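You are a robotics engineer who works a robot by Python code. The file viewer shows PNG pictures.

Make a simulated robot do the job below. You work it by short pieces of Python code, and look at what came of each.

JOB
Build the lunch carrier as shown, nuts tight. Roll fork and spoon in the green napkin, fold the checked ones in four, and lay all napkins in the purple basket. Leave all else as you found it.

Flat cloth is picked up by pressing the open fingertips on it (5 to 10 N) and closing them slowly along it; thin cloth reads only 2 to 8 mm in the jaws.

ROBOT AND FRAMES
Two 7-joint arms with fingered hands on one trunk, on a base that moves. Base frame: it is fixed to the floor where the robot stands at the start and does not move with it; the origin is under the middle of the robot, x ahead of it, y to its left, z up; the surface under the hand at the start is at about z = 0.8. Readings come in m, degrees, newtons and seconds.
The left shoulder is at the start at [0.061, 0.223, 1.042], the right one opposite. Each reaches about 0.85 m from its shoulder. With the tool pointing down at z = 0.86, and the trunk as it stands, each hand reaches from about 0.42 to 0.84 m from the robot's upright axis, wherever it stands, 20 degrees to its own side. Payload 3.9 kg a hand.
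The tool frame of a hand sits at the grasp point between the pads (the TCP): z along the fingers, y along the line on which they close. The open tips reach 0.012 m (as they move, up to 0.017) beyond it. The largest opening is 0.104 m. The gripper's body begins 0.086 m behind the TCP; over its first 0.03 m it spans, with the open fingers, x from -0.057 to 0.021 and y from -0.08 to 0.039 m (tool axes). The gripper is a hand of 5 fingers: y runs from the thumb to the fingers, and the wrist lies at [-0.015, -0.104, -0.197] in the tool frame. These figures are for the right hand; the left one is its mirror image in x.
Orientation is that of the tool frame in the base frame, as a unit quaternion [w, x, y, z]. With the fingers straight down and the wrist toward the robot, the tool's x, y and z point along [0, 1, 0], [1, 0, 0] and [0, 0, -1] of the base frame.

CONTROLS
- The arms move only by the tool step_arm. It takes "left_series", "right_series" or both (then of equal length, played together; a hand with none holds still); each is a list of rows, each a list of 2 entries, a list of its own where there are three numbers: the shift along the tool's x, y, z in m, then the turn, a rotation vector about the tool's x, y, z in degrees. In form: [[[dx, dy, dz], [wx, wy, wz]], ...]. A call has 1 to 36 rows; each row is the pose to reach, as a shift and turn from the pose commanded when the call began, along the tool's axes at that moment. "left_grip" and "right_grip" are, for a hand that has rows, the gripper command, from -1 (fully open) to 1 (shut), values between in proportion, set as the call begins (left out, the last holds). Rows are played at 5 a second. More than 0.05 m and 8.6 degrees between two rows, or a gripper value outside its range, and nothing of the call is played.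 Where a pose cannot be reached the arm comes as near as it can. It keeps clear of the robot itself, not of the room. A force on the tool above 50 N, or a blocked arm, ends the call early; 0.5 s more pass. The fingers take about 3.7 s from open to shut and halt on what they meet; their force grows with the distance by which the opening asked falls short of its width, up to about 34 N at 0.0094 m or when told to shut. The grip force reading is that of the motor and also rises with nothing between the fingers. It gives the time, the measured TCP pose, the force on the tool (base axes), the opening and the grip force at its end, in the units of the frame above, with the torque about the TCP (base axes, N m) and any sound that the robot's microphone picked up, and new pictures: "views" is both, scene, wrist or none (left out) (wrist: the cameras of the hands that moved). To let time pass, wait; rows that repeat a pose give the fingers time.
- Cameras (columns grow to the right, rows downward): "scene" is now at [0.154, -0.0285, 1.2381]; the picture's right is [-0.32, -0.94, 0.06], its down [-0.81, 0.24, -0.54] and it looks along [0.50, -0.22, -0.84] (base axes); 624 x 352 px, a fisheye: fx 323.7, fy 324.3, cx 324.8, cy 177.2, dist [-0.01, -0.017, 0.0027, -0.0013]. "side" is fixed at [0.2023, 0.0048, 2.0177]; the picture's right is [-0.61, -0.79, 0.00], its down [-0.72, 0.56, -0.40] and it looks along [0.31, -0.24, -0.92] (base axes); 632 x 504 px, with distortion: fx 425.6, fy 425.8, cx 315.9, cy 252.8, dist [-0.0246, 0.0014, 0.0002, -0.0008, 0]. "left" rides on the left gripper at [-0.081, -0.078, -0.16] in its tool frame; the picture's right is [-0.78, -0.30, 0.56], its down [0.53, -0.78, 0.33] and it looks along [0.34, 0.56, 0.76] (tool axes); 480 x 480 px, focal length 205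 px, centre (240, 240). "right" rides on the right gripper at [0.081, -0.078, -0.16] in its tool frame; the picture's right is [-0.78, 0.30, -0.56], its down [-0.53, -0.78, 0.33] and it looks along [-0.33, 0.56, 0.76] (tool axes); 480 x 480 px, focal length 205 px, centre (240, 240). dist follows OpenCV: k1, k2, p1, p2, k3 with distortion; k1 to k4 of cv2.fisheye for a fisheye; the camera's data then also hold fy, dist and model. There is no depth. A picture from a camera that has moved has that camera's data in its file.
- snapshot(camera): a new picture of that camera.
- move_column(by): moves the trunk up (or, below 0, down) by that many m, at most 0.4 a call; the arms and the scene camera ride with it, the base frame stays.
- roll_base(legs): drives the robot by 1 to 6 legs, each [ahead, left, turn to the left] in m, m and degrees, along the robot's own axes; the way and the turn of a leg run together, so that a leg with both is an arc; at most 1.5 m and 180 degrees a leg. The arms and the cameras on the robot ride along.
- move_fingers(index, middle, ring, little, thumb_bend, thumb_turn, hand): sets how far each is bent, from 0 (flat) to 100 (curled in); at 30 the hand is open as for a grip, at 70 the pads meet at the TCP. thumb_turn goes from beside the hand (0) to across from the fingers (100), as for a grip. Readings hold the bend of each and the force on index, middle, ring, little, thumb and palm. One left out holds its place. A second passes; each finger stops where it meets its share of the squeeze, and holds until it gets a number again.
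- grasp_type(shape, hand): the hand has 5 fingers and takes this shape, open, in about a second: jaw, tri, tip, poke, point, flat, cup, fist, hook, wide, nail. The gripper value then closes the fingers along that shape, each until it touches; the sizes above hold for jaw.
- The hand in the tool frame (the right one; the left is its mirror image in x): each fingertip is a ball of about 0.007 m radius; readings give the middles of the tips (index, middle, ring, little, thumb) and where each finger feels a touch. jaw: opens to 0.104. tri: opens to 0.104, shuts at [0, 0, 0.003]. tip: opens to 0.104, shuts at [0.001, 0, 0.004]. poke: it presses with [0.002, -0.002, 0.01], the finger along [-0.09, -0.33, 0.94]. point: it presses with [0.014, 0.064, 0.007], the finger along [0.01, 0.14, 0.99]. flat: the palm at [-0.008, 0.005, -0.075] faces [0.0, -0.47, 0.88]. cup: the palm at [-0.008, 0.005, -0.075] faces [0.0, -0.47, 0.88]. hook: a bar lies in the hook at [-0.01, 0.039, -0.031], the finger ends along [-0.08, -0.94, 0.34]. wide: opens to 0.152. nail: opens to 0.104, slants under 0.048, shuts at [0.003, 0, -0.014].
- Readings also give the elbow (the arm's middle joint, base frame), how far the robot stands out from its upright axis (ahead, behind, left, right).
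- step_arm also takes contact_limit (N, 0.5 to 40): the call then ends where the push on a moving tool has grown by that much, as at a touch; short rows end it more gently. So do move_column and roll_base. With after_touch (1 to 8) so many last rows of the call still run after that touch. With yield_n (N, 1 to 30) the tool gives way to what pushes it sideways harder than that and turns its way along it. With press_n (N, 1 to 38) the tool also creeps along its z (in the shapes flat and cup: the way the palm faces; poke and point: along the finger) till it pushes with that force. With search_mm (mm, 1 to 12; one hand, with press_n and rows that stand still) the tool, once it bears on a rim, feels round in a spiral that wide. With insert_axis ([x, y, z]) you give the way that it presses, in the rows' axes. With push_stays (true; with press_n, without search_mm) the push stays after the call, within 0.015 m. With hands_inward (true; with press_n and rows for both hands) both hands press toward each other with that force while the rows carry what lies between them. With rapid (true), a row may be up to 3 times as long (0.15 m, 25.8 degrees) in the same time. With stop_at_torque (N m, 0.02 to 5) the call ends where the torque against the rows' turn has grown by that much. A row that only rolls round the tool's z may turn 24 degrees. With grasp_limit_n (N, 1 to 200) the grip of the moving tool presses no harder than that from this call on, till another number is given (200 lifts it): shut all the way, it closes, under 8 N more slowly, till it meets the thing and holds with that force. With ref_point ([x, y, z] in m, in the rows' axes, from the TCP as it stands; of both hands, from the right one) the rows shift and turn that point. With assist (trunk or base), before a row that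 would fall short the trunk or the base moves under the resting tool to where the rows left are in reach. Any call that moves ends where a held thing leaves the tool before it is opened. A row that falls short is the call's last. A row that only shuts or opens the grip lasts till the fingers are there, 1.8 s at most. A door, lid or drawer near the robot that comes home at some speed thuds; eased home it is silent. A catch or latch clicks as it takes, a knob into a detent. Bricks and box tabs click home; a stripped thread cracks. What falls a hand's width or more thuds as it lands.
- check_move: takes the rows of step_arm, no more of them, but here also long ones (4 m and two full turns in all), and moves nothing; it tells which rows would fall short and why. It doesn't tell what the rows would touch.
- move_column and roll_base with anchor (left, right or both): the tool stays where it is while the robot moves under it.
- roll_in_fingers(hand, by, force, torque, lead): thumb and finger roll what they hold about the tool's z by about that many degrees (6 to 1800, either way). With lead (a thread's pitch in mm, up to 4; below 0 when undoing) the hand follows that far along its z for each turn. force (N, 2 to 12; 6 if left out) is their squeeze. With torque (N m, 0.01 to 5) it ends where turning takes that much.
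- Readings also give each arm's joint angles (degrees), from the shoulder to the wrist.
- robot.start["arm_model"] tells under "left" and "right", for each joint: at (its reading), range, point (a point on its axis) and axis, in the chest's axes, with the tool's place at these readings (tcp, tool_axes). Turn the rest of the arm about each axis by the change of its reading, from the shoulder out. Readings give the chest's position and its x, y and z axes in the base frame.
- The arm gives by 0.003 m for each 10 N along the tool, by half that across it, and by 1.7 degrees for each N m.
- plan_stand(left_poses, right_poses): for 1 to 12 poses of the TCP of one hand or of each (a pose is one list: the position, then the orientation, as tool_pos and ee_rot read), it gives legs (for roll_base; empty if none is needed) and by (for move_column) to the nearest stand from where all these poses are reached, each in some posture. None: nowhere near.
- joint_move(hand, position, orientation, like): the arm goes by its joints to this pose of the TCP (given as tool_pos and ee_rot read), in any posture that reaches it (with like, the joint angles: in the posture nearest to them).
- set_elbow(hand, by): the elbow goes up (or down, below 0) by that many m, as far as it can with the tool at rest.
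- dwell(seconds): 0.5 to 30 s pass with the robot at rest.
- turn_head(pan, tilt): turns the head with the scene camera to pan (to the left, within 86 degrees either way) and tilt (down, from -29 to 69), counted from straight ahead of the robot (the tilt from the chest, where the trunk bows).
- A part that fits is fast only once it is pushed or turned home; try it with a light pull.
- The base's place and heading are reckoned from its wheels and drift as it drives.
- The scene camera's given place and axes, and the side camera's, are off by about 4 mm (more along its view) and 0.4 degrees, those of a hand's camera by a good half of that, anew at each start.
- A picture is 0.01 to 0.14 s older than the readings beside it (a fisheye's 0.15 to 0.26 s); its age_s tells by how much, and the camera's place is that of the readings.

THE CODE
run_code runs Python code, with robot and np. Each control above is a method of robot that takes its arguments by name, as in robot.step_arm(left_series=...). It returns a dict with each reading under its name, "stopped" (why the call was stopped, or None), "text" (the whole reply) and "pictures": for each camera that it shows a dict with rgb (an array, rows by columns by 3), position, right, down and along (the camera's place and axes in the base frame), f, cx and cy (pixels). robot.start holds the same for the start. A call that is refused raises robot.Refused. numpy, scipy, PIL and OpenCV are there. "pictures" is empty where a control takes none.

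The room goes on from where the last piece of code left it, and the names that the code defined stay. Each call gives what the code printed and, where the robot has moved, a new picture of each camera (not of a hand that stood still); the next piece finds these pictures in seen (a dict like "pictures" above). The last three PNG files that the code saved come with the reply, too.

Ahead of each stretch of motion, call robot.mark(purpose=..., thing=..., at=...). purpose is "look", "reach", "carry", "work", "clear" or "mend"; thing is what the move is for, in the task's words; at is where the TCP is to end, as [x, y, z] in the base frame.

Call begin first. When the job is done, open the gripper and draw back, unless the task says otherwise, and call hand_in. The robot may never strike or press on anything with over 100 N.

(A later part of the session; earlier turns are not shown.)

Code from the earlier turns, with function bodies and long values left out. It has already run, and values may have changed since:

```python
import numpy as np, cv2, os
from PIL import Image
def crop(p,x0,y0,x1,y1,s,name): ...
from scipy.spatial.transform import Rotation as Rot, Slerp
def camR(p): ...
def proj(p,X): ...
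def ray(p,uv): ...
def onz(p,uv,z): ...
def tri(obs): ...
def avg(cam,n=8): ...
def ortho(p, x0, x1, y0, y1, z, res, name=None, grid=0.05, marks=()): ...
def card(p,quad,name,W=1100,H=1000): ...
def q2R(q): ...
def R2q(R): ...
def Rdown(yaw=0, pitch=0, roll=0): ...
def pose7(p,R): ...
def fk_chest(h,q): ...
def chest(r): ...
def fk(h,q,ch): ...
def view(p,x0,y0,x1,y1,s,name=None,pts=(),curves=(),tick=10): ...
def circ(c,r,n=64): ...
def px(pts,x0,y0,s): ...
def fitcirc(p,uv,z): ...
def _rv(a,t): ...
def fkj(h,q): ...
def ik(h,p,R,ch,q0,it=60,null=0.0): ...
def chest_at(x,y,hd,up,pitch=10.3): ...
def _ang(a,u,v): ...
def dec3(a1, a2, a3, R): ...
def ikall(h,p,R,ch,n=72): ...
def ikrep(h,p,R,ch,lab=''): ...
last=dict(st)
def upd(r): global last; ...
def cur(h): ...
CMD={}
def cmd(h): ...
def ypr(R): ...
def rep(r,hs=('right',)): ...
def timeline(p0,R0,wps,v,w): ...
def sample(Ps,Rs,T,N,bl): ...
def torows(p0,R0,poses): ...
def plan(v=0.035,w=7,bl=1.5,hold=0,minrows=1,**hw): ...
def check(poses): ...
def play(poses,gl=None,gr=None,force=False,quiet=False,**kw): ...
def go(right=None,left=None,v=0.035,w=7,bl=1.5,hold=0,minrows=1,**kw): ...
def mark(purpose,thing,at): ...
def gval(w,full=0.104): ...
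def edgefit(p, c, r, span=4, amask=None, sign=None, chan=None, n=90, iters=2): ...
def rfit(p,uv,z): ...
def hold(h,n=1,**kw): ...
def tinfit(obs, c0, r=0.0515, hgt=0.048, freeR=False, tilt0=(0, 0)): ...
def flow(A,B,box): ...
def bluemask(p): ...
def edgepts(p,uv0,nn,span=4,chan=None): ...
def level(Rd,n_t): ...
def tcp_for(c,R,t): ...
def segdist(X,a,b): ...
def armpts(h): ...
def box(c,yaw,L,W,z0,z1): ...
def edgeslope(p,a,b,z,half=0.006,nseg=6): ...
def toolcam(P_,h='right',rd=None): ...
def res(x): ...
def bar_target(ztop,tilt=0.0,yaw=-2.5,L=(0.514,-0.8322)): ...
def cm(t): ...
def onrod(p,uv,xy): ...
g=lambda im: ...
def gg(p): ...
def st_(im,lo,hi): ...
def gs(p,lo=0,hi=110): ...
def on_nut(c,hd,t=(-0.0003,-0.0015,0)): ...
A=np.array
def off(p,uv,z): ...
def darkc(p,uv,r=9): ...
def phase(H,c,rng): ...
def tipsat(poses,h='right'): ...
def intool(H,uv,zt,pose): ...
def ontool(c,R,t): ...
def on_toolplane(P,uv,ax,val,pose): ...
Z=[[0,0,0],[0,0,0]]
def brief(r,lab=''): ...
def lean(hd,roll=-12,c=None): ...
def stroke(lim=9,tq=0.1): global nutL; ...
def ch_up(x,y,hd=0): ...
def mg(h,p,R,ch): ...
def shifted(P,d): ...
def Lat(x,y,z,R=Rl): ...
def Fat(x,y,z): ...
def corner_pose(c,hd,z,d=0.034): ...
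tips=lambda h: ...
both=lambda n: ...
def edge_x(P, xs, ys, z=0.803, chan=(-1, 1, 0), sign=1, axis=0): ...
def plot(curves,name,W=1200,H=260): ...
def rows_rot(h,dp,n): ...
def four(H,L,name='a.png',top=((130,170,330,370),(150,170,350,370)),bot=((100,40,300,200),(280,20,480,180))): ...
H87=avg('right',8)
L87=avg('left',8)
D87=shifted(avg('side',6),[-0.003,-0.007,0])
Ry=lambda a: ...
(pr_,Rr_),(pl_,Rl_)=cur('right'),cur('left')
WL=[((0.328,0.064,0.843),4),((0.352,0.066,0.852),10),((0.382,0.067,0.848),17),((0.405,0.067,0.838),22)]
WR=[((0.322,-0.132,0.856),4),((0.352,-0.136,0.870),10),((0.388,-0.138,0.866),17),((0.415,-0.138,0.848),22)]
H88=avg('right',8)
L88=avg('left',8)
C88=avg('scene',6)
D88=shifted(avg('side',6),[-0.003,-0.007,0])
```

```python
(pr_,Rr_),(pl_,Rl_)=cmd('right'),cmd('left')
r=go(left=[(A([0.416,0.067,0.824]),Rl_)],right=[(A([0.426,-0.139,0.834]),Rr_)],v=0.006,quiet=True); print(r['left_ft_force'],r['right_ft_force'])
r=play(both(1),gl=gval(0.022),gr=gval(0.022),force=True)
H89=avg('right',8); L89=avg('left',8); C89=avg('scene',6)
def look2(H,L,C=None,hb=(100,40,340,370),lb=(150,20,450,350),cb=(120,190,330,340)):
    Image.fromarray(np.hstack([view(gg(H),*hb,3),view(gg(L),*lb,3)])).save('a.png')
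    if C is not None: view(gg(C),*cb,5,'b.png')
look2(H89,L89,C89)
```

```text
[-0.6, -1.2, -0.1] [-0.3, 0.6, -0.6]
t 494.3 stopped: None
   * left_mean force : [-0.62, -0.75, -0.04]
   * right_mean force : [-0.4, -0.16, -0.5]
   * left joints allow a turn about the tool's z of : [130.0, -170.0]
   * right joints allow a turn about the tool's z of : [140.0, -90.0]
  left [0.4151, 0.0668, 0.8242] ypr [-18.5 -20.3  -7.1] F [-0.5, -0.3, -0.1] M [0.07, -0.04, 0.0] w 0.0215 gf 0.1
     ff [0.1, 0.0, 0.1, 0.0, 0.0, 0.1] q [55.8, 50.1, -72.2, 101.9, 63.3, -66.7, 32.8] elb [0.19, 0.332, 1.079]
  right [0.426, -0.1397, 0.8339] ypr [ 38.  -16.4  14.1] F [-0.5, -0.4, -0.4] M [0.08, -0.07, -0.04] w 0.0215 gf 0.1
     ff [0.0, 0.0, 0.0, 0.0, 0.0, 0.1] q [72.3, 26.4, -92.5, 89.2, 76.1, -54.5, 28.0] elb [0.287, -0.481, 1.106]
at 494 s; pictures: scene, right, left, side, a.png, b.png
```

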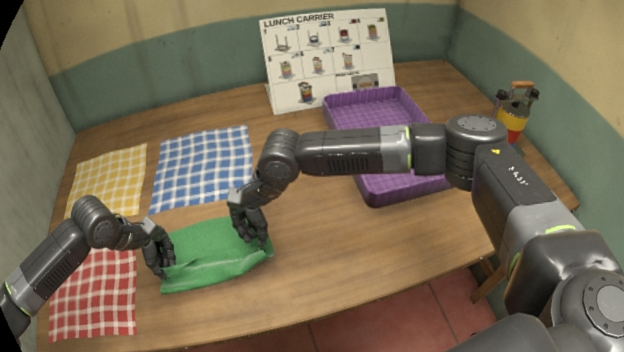

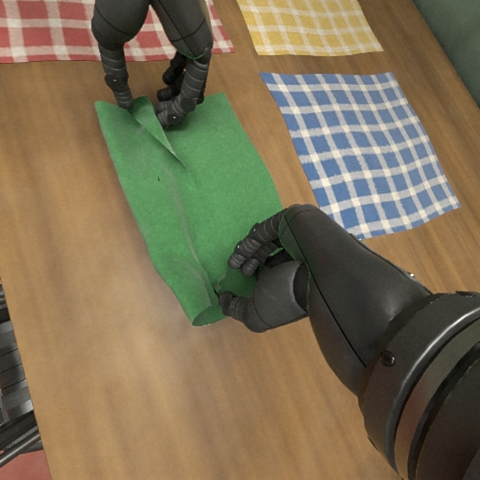

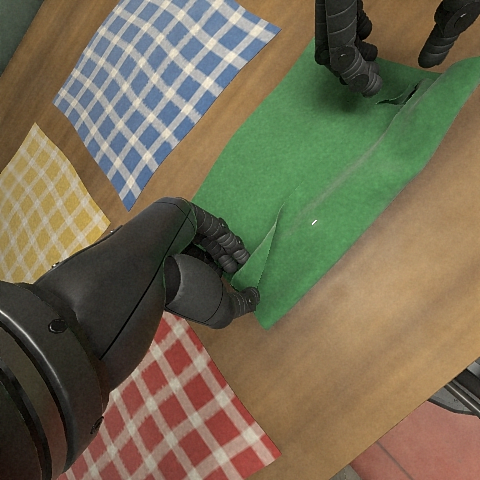

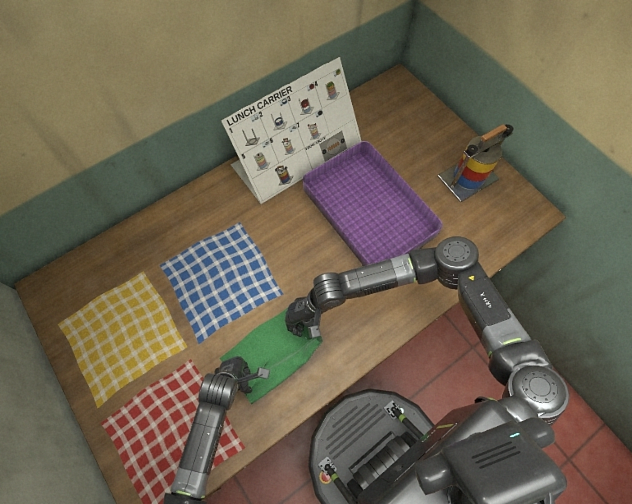

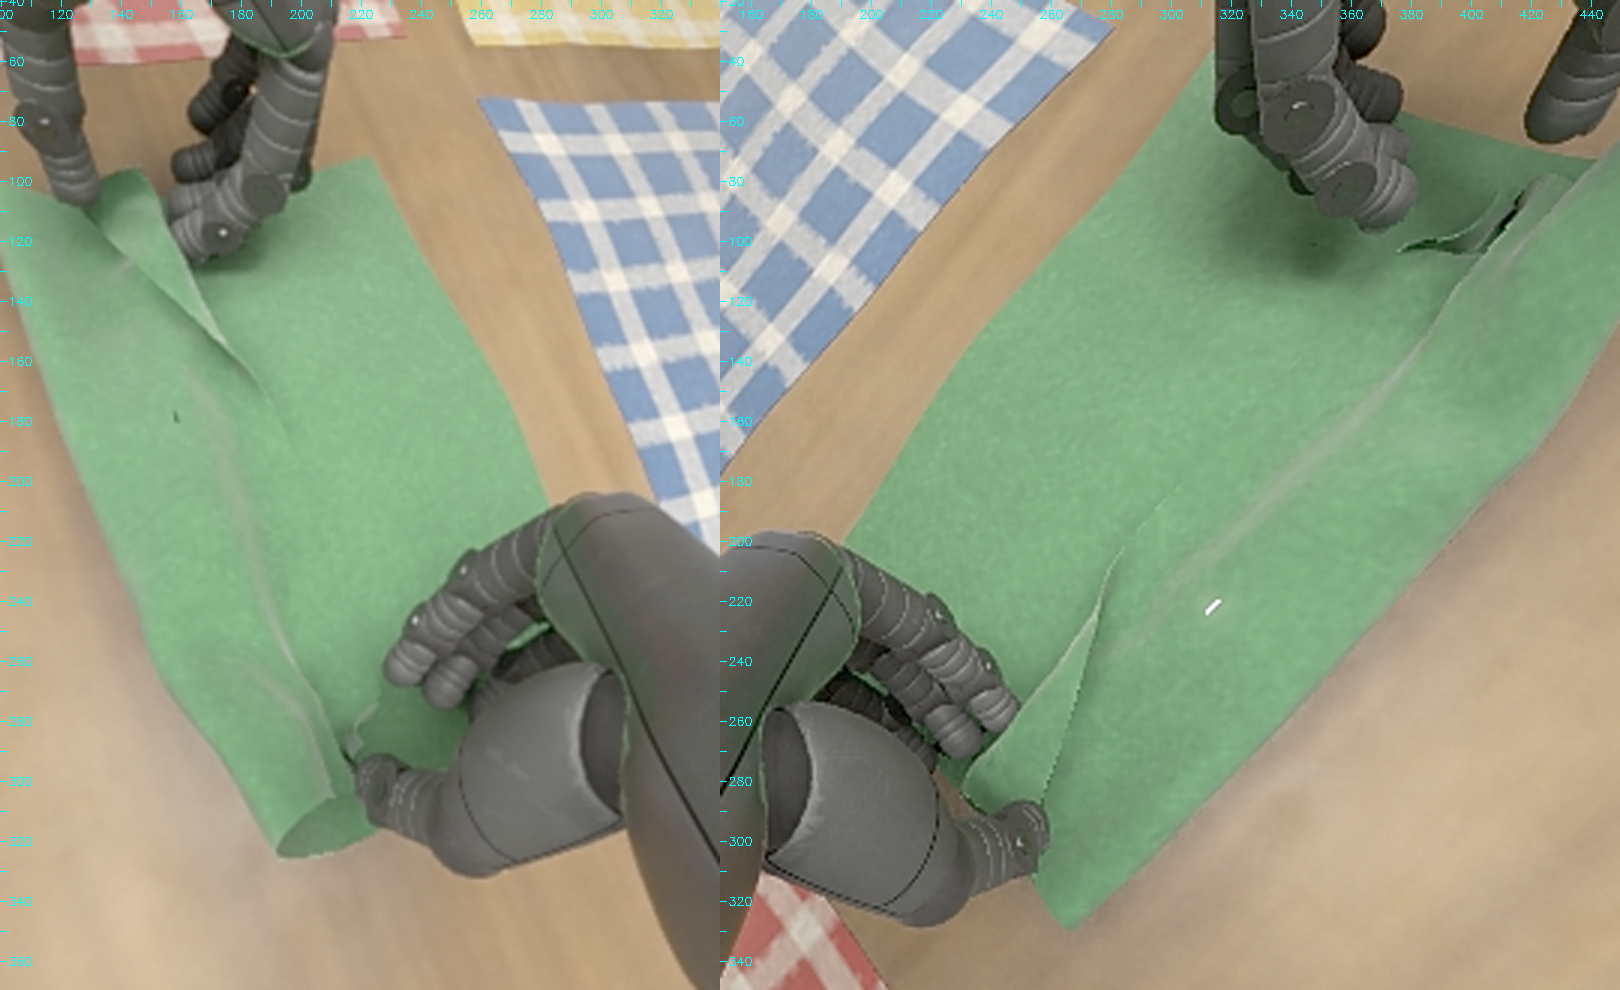

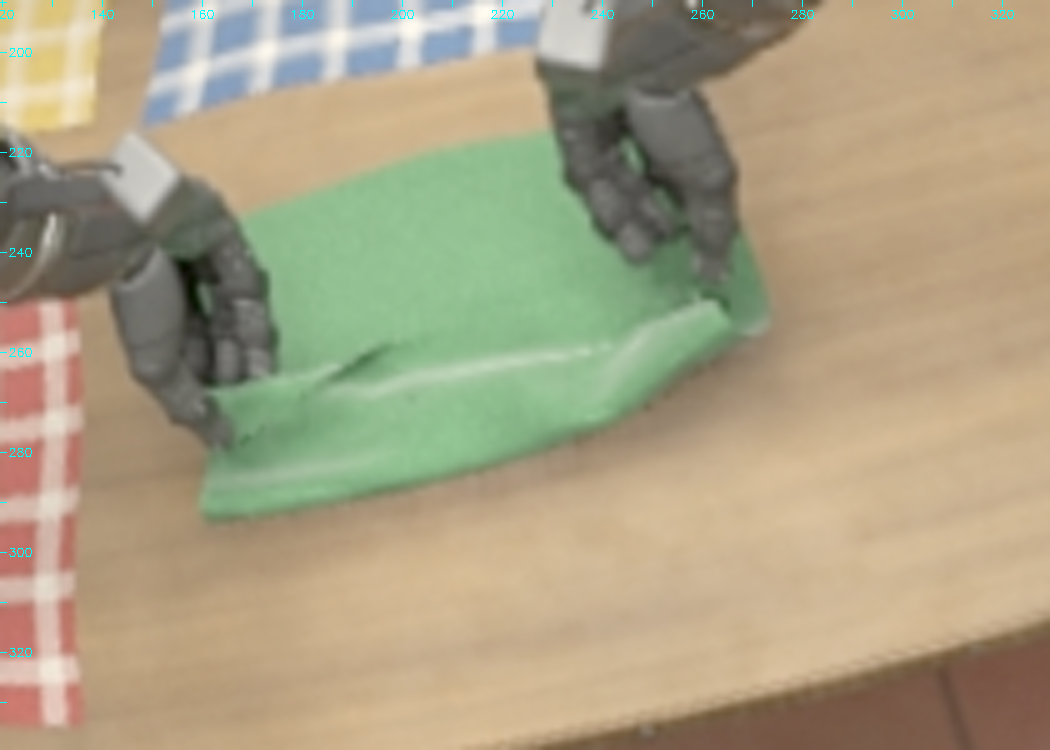

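```python
(pr_,Rr_),(pl_,Rl_)=cmd('right'),cmd('left')
PL=(A([0.4915,0.062,0.812]),Rdown(-10,0.5)); PR=(A([0.4925,-0.143,0.812]),Rdown(10,0.5))
mark('reach','green napkin',PR[0])
r=go(left=[(pl_+[0.03,0,0.002],Rl_,0.008),(A([0.475,0.064,0.838]),Rdown(-14,-10)),(PL[0]+[0,0,0.03],PL[1])],right=[(pr_+[0.012,0,0.014],Rr_,0.005),(A([0.47,-0.141,0.85]),Rdown(25,-8,6)),(PR[0]+[0,0,0.03],PR[1])],v=0.015,w=6)
H90=avg('right',8); L90=avg('left',8); C90=avg('scene',6)
Image.fromarray(np.hstack([ortho(P,0.32,0.58,-0.22,0.14,0.803,0.0005,grid=0.02) for P in (H90,L90)])).save('a.png')
view(gg(C90),120,190,330,340,5,'b.png');
```

```text
t 497.1 stopped: None
   * left joints allow a turn about the tool's z of : [190.0, -140.0]
   * right joints allow a turn about the tool's z of : [120.0, -50.0]
  right [0.4928, -0.1438, 0.842] ypr [ 9.9  0.5 -0. ] F [-0.5, -0.4, 0.1] M [0.05, -0.06, 0.0] w 0.0218 gf 0.1
     ff [0.1, 0.0, 0.0, 0.0, 0.0, 0.0] q [72.5, 22.2, -95.7, 94.9, 34.1, -66.5, 76.7] elb [0.295, -0.459, 1.103]
  left [0.4911, 0.0623, 0.8422] ypr [-9.7  0.6 -0. ] F [0.1, -0.3, -0.3] M [0.01, 0.0, 0.0] w 0.0215 gf 0.0
     ff [0.0, 0.0, 0.0, 0.0, 0.1, 0.0] q [53.0, 47.9, -70.1, 104.5, 34.9, -60.8, 51.6] elb [0.191, 0.324, 1.065]
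at 497 s; pictures: scene, right, left, side, a.png, b.png
```

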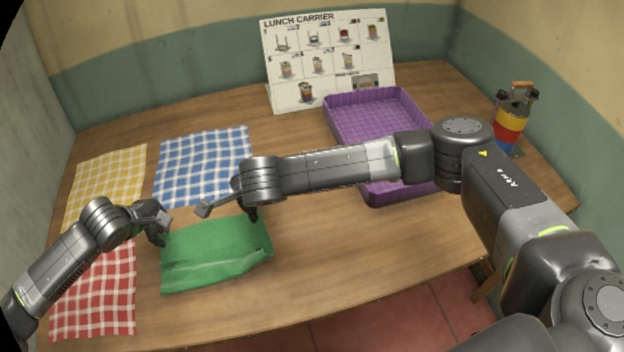

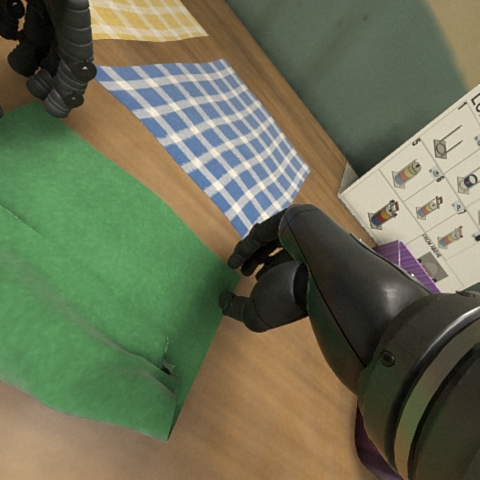

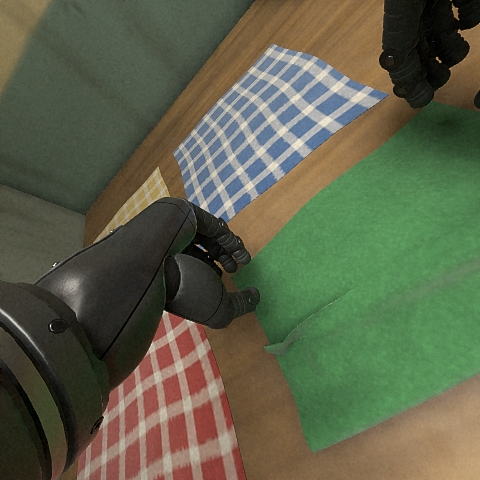

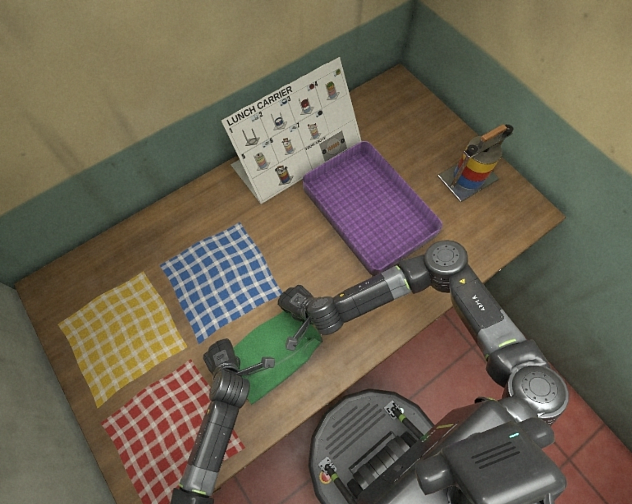

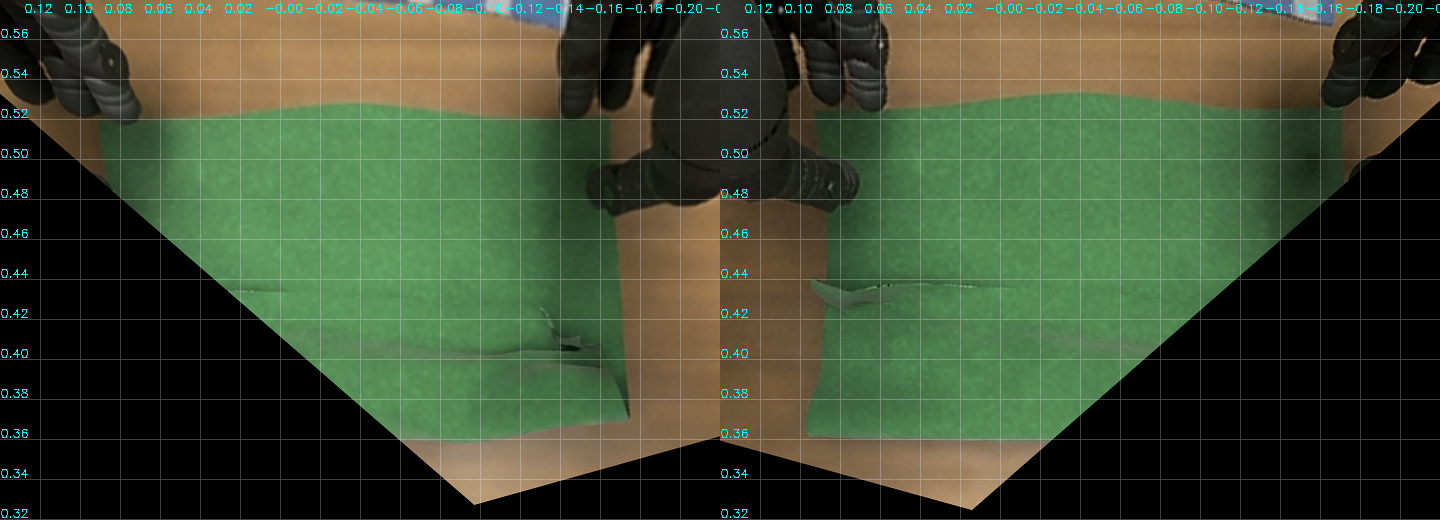

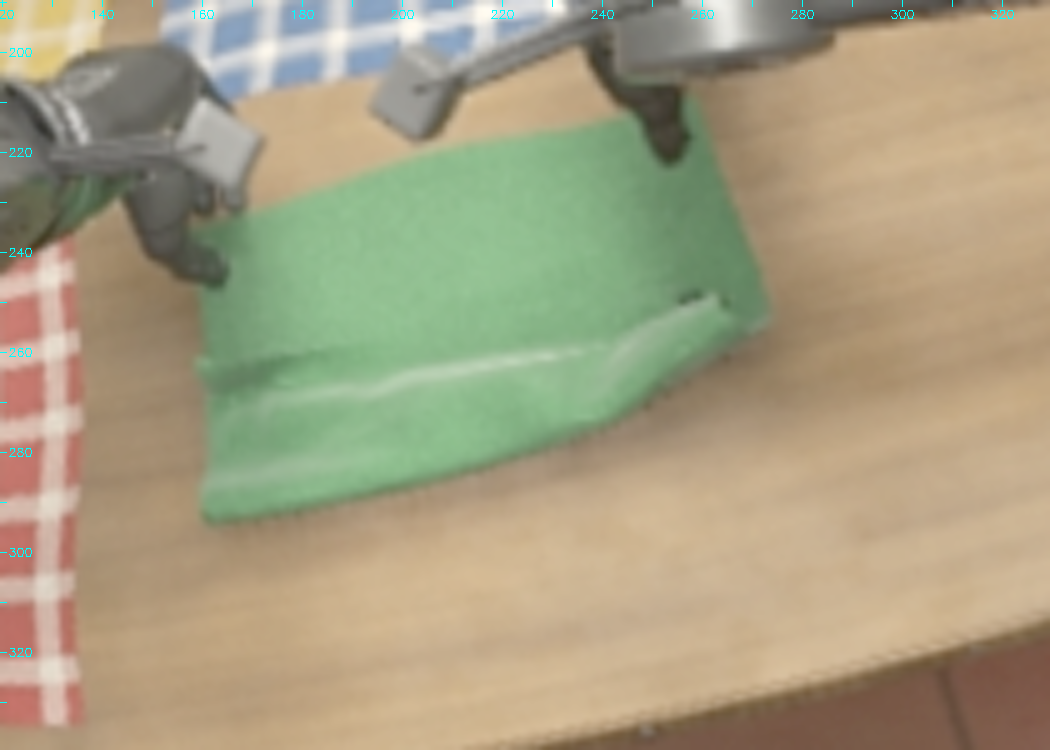

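```python
def pinch(T,w0=0.045,f=8,lim=14,mid=0.02,n=4):
    # T: {hand:(p,R)} with p at touch height; the hands start above
    hs=list(T); gk=lambda v:{('gl' if h=='left' else 'gr'):v for h in hs}
    r=go(**{h:[(T[h][0]+[0,0,0.012],T[h][1]),(T[h][0]+[0,0,0.003],T[h][1],0.005)] for h in hs},v=0.007,quiet=True,**gk(gval(w0)))
    kw=lambda k:{h+'_series':[Z]*k for h in hs}
    r=upd(robot.step_arm(**kw(n),press_n=f))
    for h in hs: print(h,'press',r[h+'_tool_pos'],r[h+'_ft_force'],r[h+'_moment'],r[h+'_finger forces'],r[h+'_grip_width'])
    if mid: r=upd(robot.step_arm(**kw(1),press_n=f,**{h+'_grip':gval(mid) for h in hs}))
    r=upd(robot.step_arm(**kw(2),press_n=f,grasp_limit_n=lim,**{h+'_grip':1 for h in hs}))
    for h in hs:
        CMD.pop(h,None); print(h,'shut',r['time'],r[h+'_tool_pos'],r[h+'_ft_force'],'w',r[h+'_grip_width'],'gf',r[h+'_grasp_force'],r[h+'_fingertips'][0],r[h+'_fingertips'][1],r[h+'_fingertips'][4])
    return r
r=pinch({'left':PL,'right':PR})
H91=avg('right',8); L91=avg('left',8)
Image.fromarray(np.hstack([view(gg(H91),0,40,330,440,2),view(gg(L91),150,40,480,440,2)])).save('a.png')
```

```text
left press [0.4916, 0.0619, 0.812] [-0.5, 0.7, 8.6] [0.03, 0.11, 0.02] [0.0, 0.0, 0.1, 0.0, 1.7, 0.0] 0.0441
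right press [0.4925, -0.143, 0.812] [-0.9, -0.8, 8.6] [-0.02, 0.19, -0.01] [0.0, 0.0, 0.0, 0.0, 0.2, 0.0] 0.0449
left shut 502.2 [0.4928, 0.0608, 0.8112] [2.1, -0.5, 8.9] w 0.0059 gf 13.8 [-0.0063, 0.008, 0.0027] [0.0113, 0.0073, 0.0017] [0.0003, 0.0012, -0.0007]
right shut 502.2 [0.4934, -0.1424, 0.8109] [0.3, 0.5, 8.8] w 0.0051 gf 13.9 [0.0062, 0.0069, 0.0026] [-0.0106, 0.0066, 0.003] [0.0001, 0.0002, -0.0008]
at 502 s; pictures: scene, right, left, side, a.png
```

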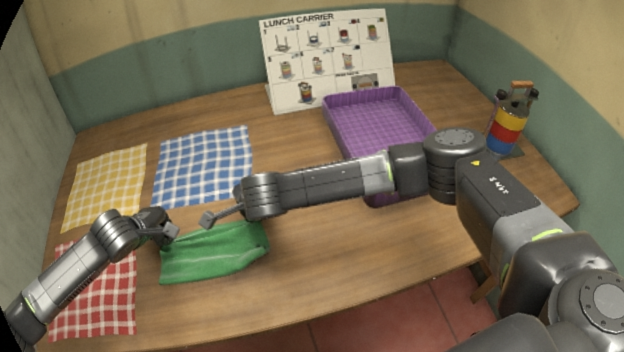

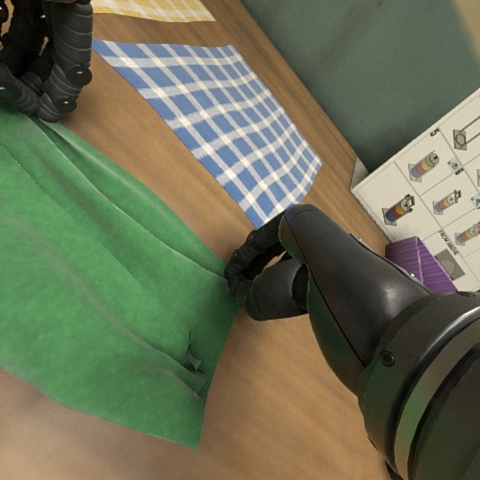

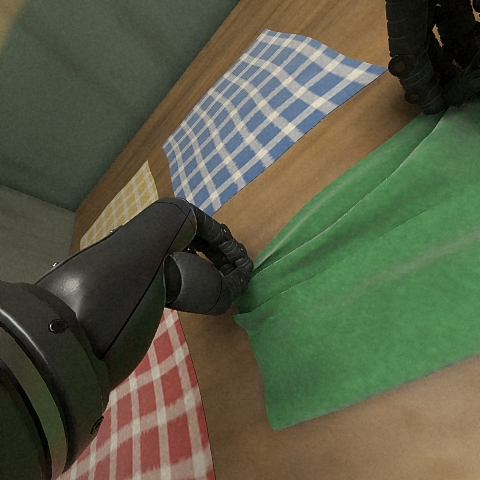

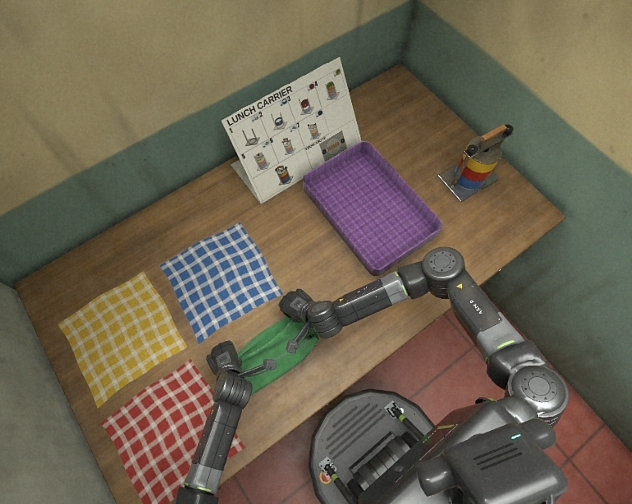

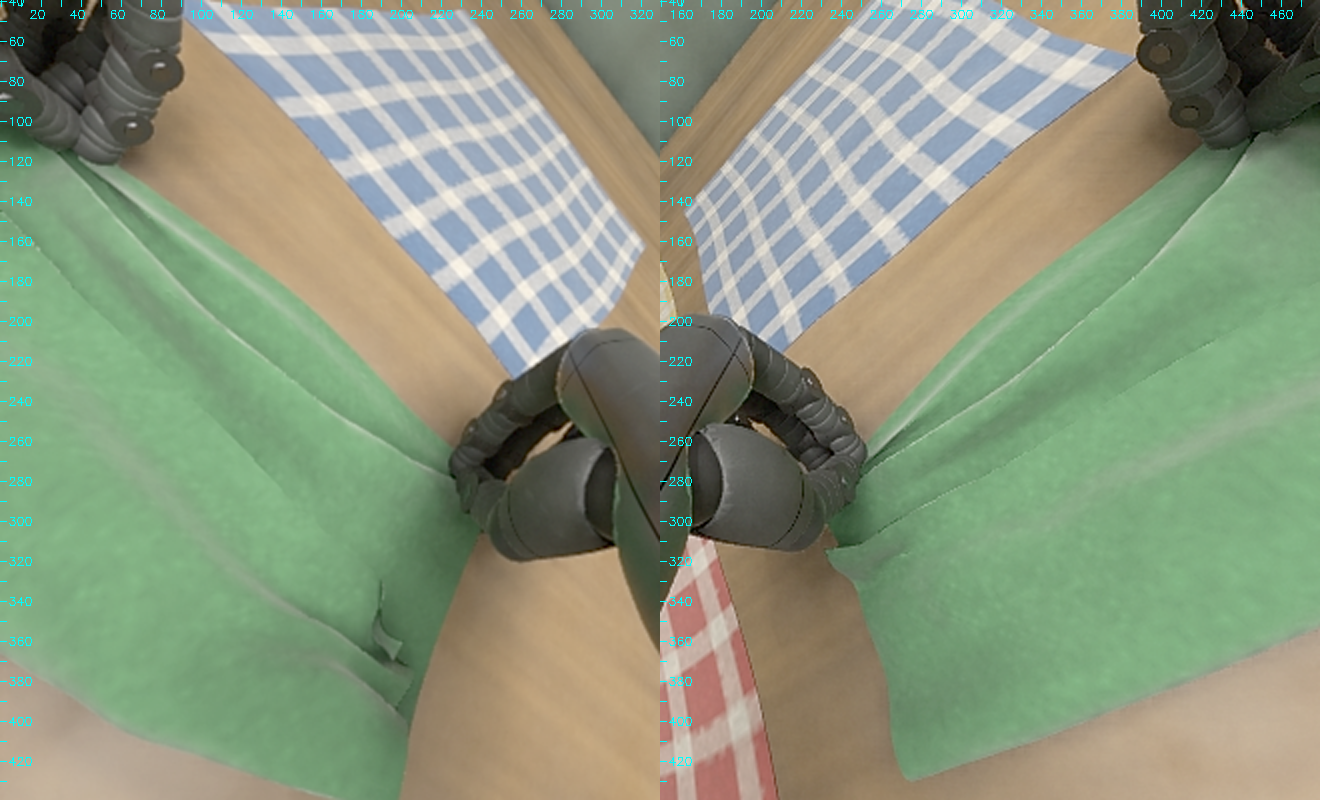

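```python
Image.fromarray(np.hstack([ortho(P,0.34,0.56,-0.22,0.14,0.806,0.0005,grid=0.02) for P in (H91,L91)])).save('c.png')
(pr_,Rr_),(pl_,Rl_)=cur('right'),cur('left')
mark('work','green napkin',[0.39,-0.143,0.85])
WL=[((0.489,0.062,0.833),-2),((0.468,0.064,0.853),-7),((0.437,0.065,0.858),-14),((0.407,0.065,0.850),-20)]
WR=[((0.490,-0.143,0.835),-2),((0.468,-0.145,0.857),-7),((0.437,-0.146,0.866),-14),((0.407,-0.146,0.860),-20)]
r=go(left=[(A(p),Ry(a)@Rl_) for p,a in WL],right=[(A(p),Ry(a)@Rr_) for p,a in WR],v=0.01,w=4)
H92=avg('right',8); L92=avg('left',8); C92=avg('scene',6)
Image.fromarray(np.hstack([view(gg(H92),0,40,330,440,2),view(gg(L92),150,40,480,440,2)])).save('a.png'); view(gg(C92),120,190,330,340,5,'b.png');
```

```text
t 503.6 stopped: stopped in row 5 (left hand): the held thing left the tool; the commanded pose is now the measured one
   * left joints allow a turn about the tool's z of : [200.0, -130.0]
   * right joints allow a turn about the tool's z of : [150.0, -50.0]
   * stopped in row 5 (left hand) : the held thing left the tool; the commanded pose is now the measured one
  right [0.4827, -0.1447, 0.8362] ypr [10.   3.7 -0.6] F [-0.4, -0.6, 0.0] M [0.08, -0.05, 0.02] w 0.0023 gf 13.9
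     ff [0.0, 0.1, 0.1, 0.0, 0.1, 0.1] q [69.9, 23.2, -95.7, 98.2, 27.4, -68.1, 79.6] elb [0.288, -0.464, 1.09]
  left [0.4802, 0.064, 0.8341] ypr [-9.7  4.3  0.4] F [-0.4, 0.0, -0.4] M [-0.03, -0.06, 0.01] w 0.0 gf 2.9
     ff [0.1, 0.1, 0.0, 0.0, 0.0, 0.1] q [49.8, 49.9, -70.7, 107.8, 27.7, -58.3, 56.2] elb [0.1771, 0.332, 1.06]
at 504 s; pictures: scene, right, left, side, c.png, a.png, b.png
```

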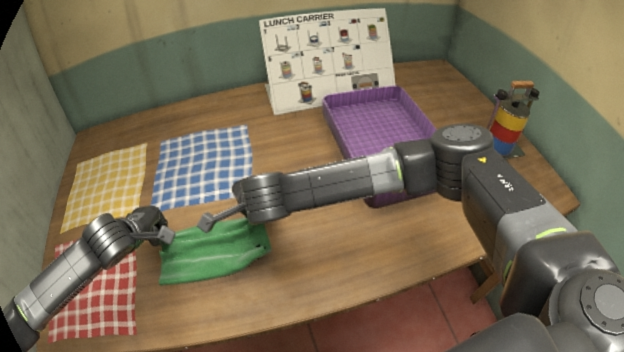

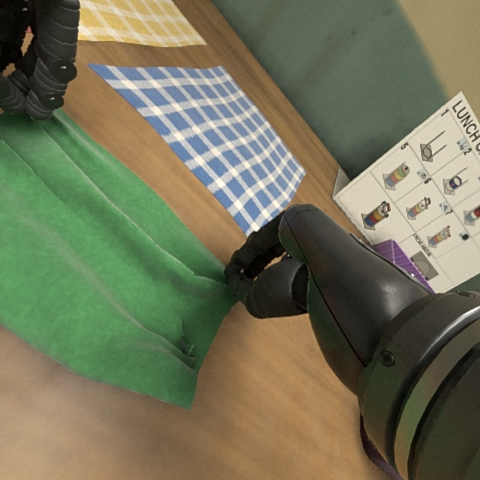

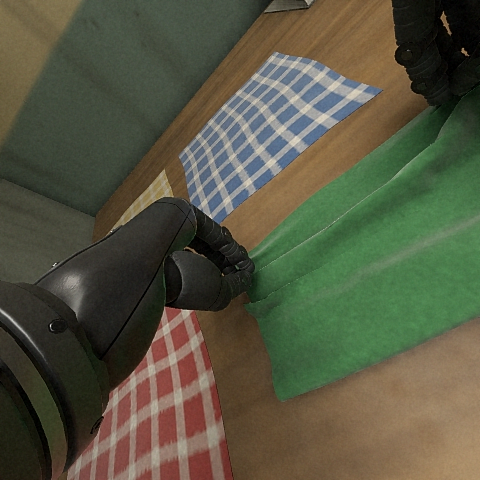

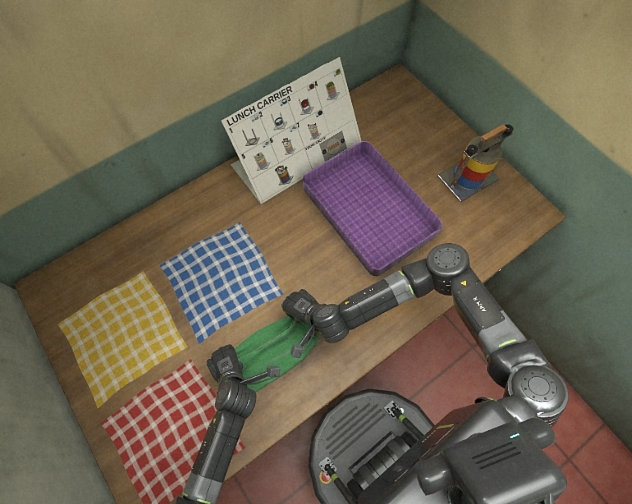

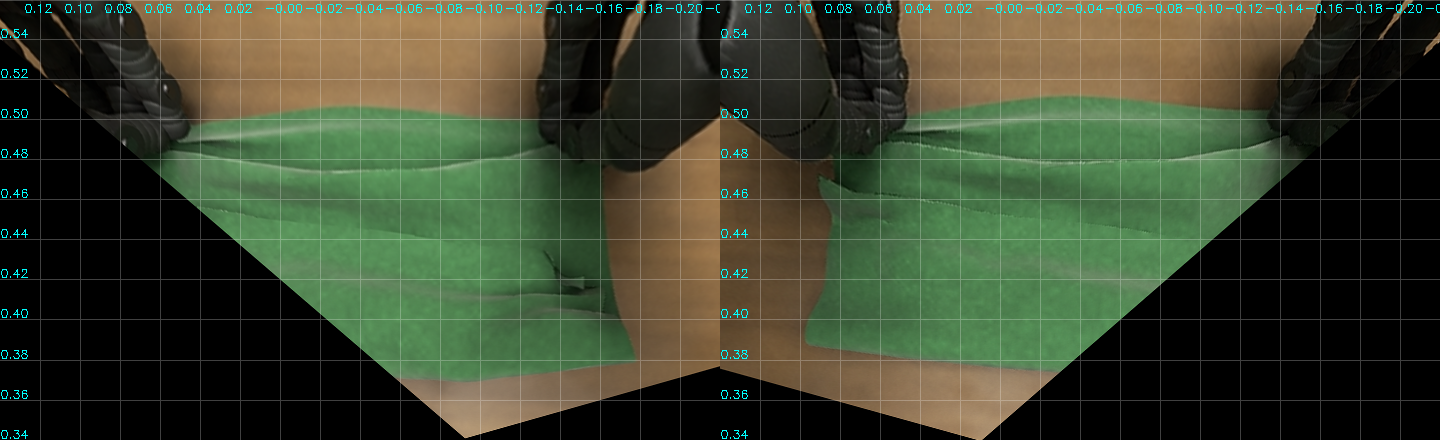

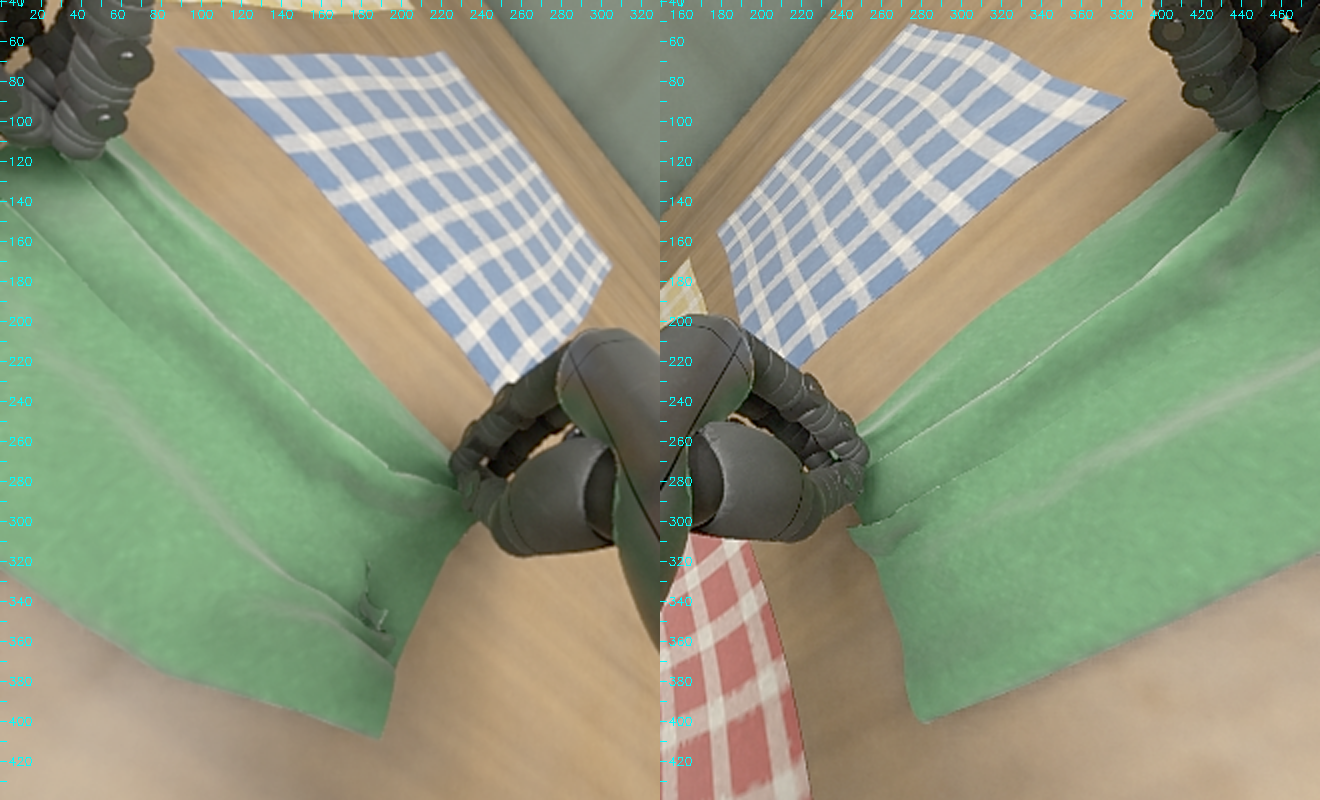

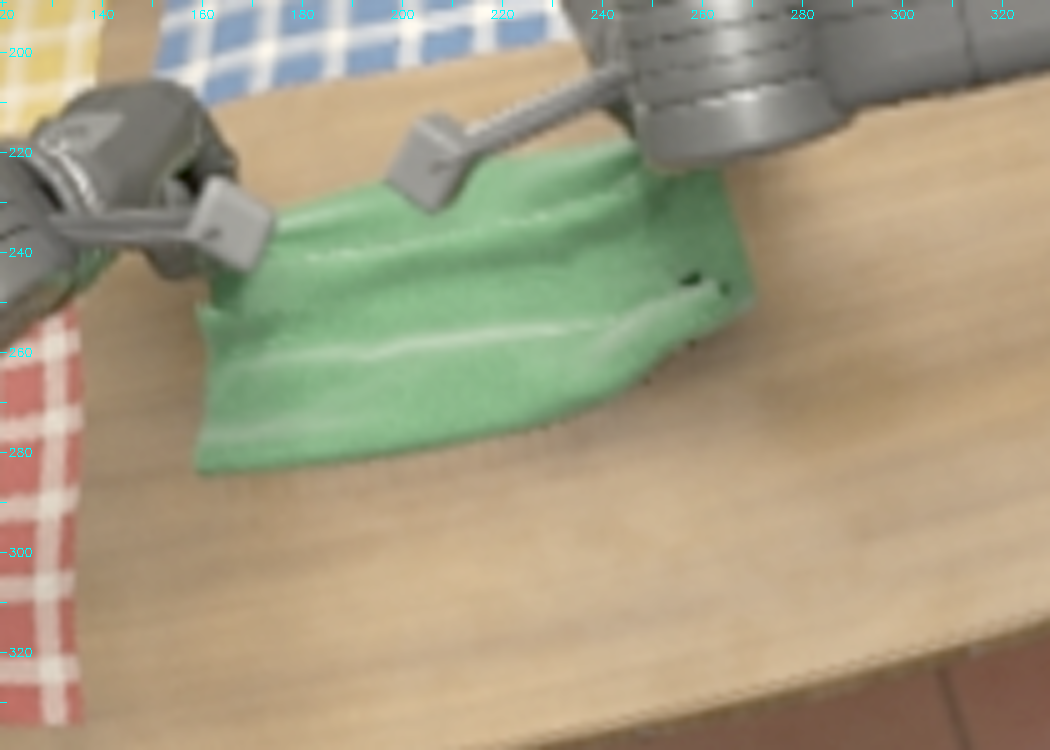

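```python
print(last['right_fingertips'],last['left_fingertips'])
H92=avg('right',20); L92=avg('left',20); D92=shifted(avg('side',10),[-0.003,-0.007,0])
Image.fromarray(np.hstack([ortho(gs(P,10,170),0.36,0.56,-0.10,0.12,0.806,0.00033,grid=0.02) for P in (H92,L92)])).save('a.png')
Image.fromarray(np.hstack([view(gs(L92,10,170),215,215,335,345,7),view(gs(L92,10,170),370,60,480,190,7)])).save('b.png')
```

```text
[[0.0061, 0.0062, 0.0038], [-0.0112, 0.0045, 0.002], [-0.0282, 0.0024, 0.0008], [-0.0428, 0.0044, -0.0117], [-0.0006, 0.0008, -0.0015]] [[-0.0063, 0.008, 0.0033], [0.0112, 0.0045, 0.0037], [0.0276, -0.0005, 0.001], [0.0436, 0.0017, -0.012], [0.001, -0.0018, 0.0018]]
at 504 s; pictures: a.png, b.png
```

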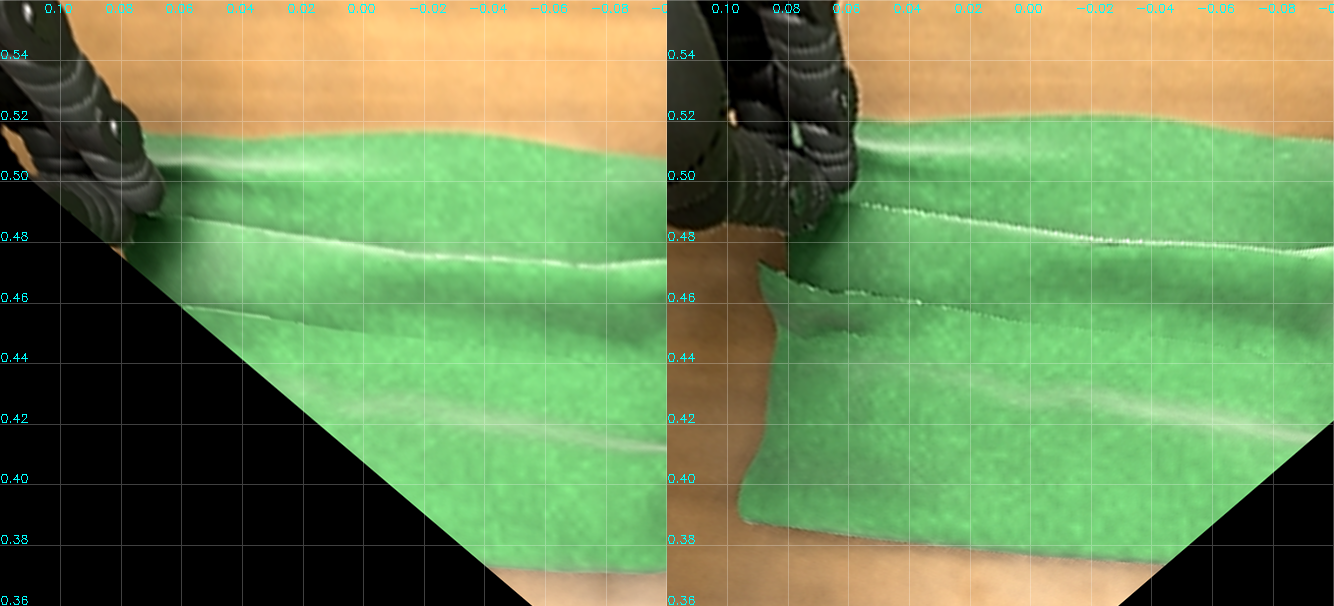

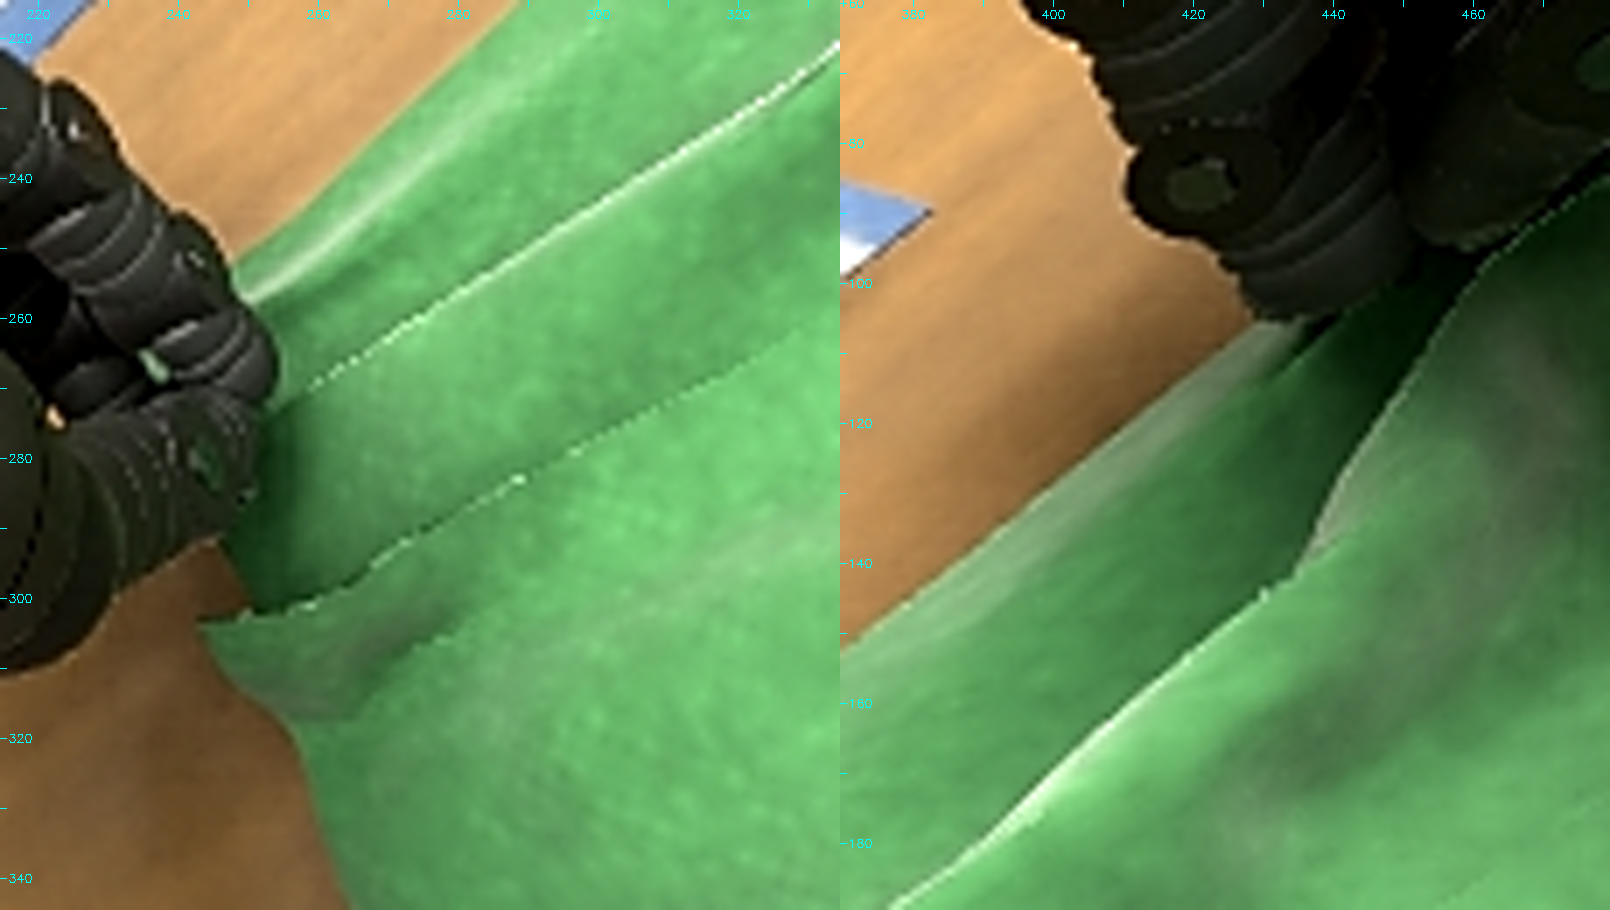

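```python
CMD.clear()
PL=(A([0.4965,0.060,0.812]),Rdown(-5,0.6))
mark('mend','green napkin',PL[0])
r=go(left=[(PL[0]+[0,0,0.03],PL[1])],v=0.012,quiet=True)
r=upd(robot.grasp_type(shape='tip',hand='left'))
r=go(left=[(PL[0]+[0,0,0.025],PL[1])],minrows=10,gl=gval(0.039),quiet=True); print(r['left_fingertips'],r['left_grip_width'])
r=go(left=[(PL[0]+[0,0,0.003],PL[1])],v=0.007,quiet=True)
r=upd(robot.step_arm(left_series=[Z]*4,press_n=7)); rep(r,('left',))
r=upd(robot.step_arm(left_series=[Z]*1,press_n=7,left_grip=gval(0.014))); rep(r,('left',)); print(r['left_fingertips']); CMD.pop('left',None)
L93=avg('left',12); H93=avg('right',12)
Image.fromarray(np.hstack([view(gs(L93,10,170),195,215,315,345,7),view(gs(H93,10,170),0,60,120,190,7)])).save('b.png')
```

```text
[[-0.0013, 0.0262, 0.0042], [0.0085, -0.0044, -0.0475], [0.0252, -0.007, -0.0552], [0.0363, -0.008, -0.0607], [0.0006, -0.0279, 0.0033]] 0.0363
t 511.8 stopped: None
   * left_mean force : [-0.16, -0.01, 4.69]
   * left_touch : [None, None, None, None, [-0.0032, -0.0316, 0.0126]]
   * right_mean force : [-0.43, -0.5, 0.11]
   * left joints allow a turn about the tool's z of : [180.0, -150.0]
  left [0.4975, 0.059, 0.8123] ypr [-5.2  0.5 -0.3] F [-0.7, 0.0, 7.6] M [0.04, 0.25, 0.0] w 0.0382 gf 0.1
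     ff [0.0, 0.1, 0.1, 0.0, 2.3, 0.1] q [50.2, 44.5, -70.3, 100.0, 29.9, -60.6, 56.5] elb [0.194, 0.31, 1.048]
t 513.0 stopped: None
   * left_touch : [None, None, None, None, [-0.0043, -0.0106, 0.009]]
   * left joints allow a turn about the tool's z of : [180.0, -140.0]
  left [0.4968, 0.0588, 0.8104] ypr [-5.2  0.6 -0.2] F [-0.9, -0.9, 2.9] M [0.04, 0.04, 0.03] w 0.0133 gf 7.4
     ff [0.0, 0.1, 0.0, 0.0, 1.2, 0.0] q [49.9, 44.6, -70.3, 100.1, 29.5, -60.4, 56.7] elb [0.193, 0.31, 1.047]
[[-0.0022, 0.0058, 0.0021], [0.0077, -0.0045, -0.0525], [0.025, -0.0071, -0.0596], [0.0363, -0.0078, -0.0655], [-0.001, -0.0087, 0.0006]]
at 513 s; pictures: scene, left, side, b.png
```

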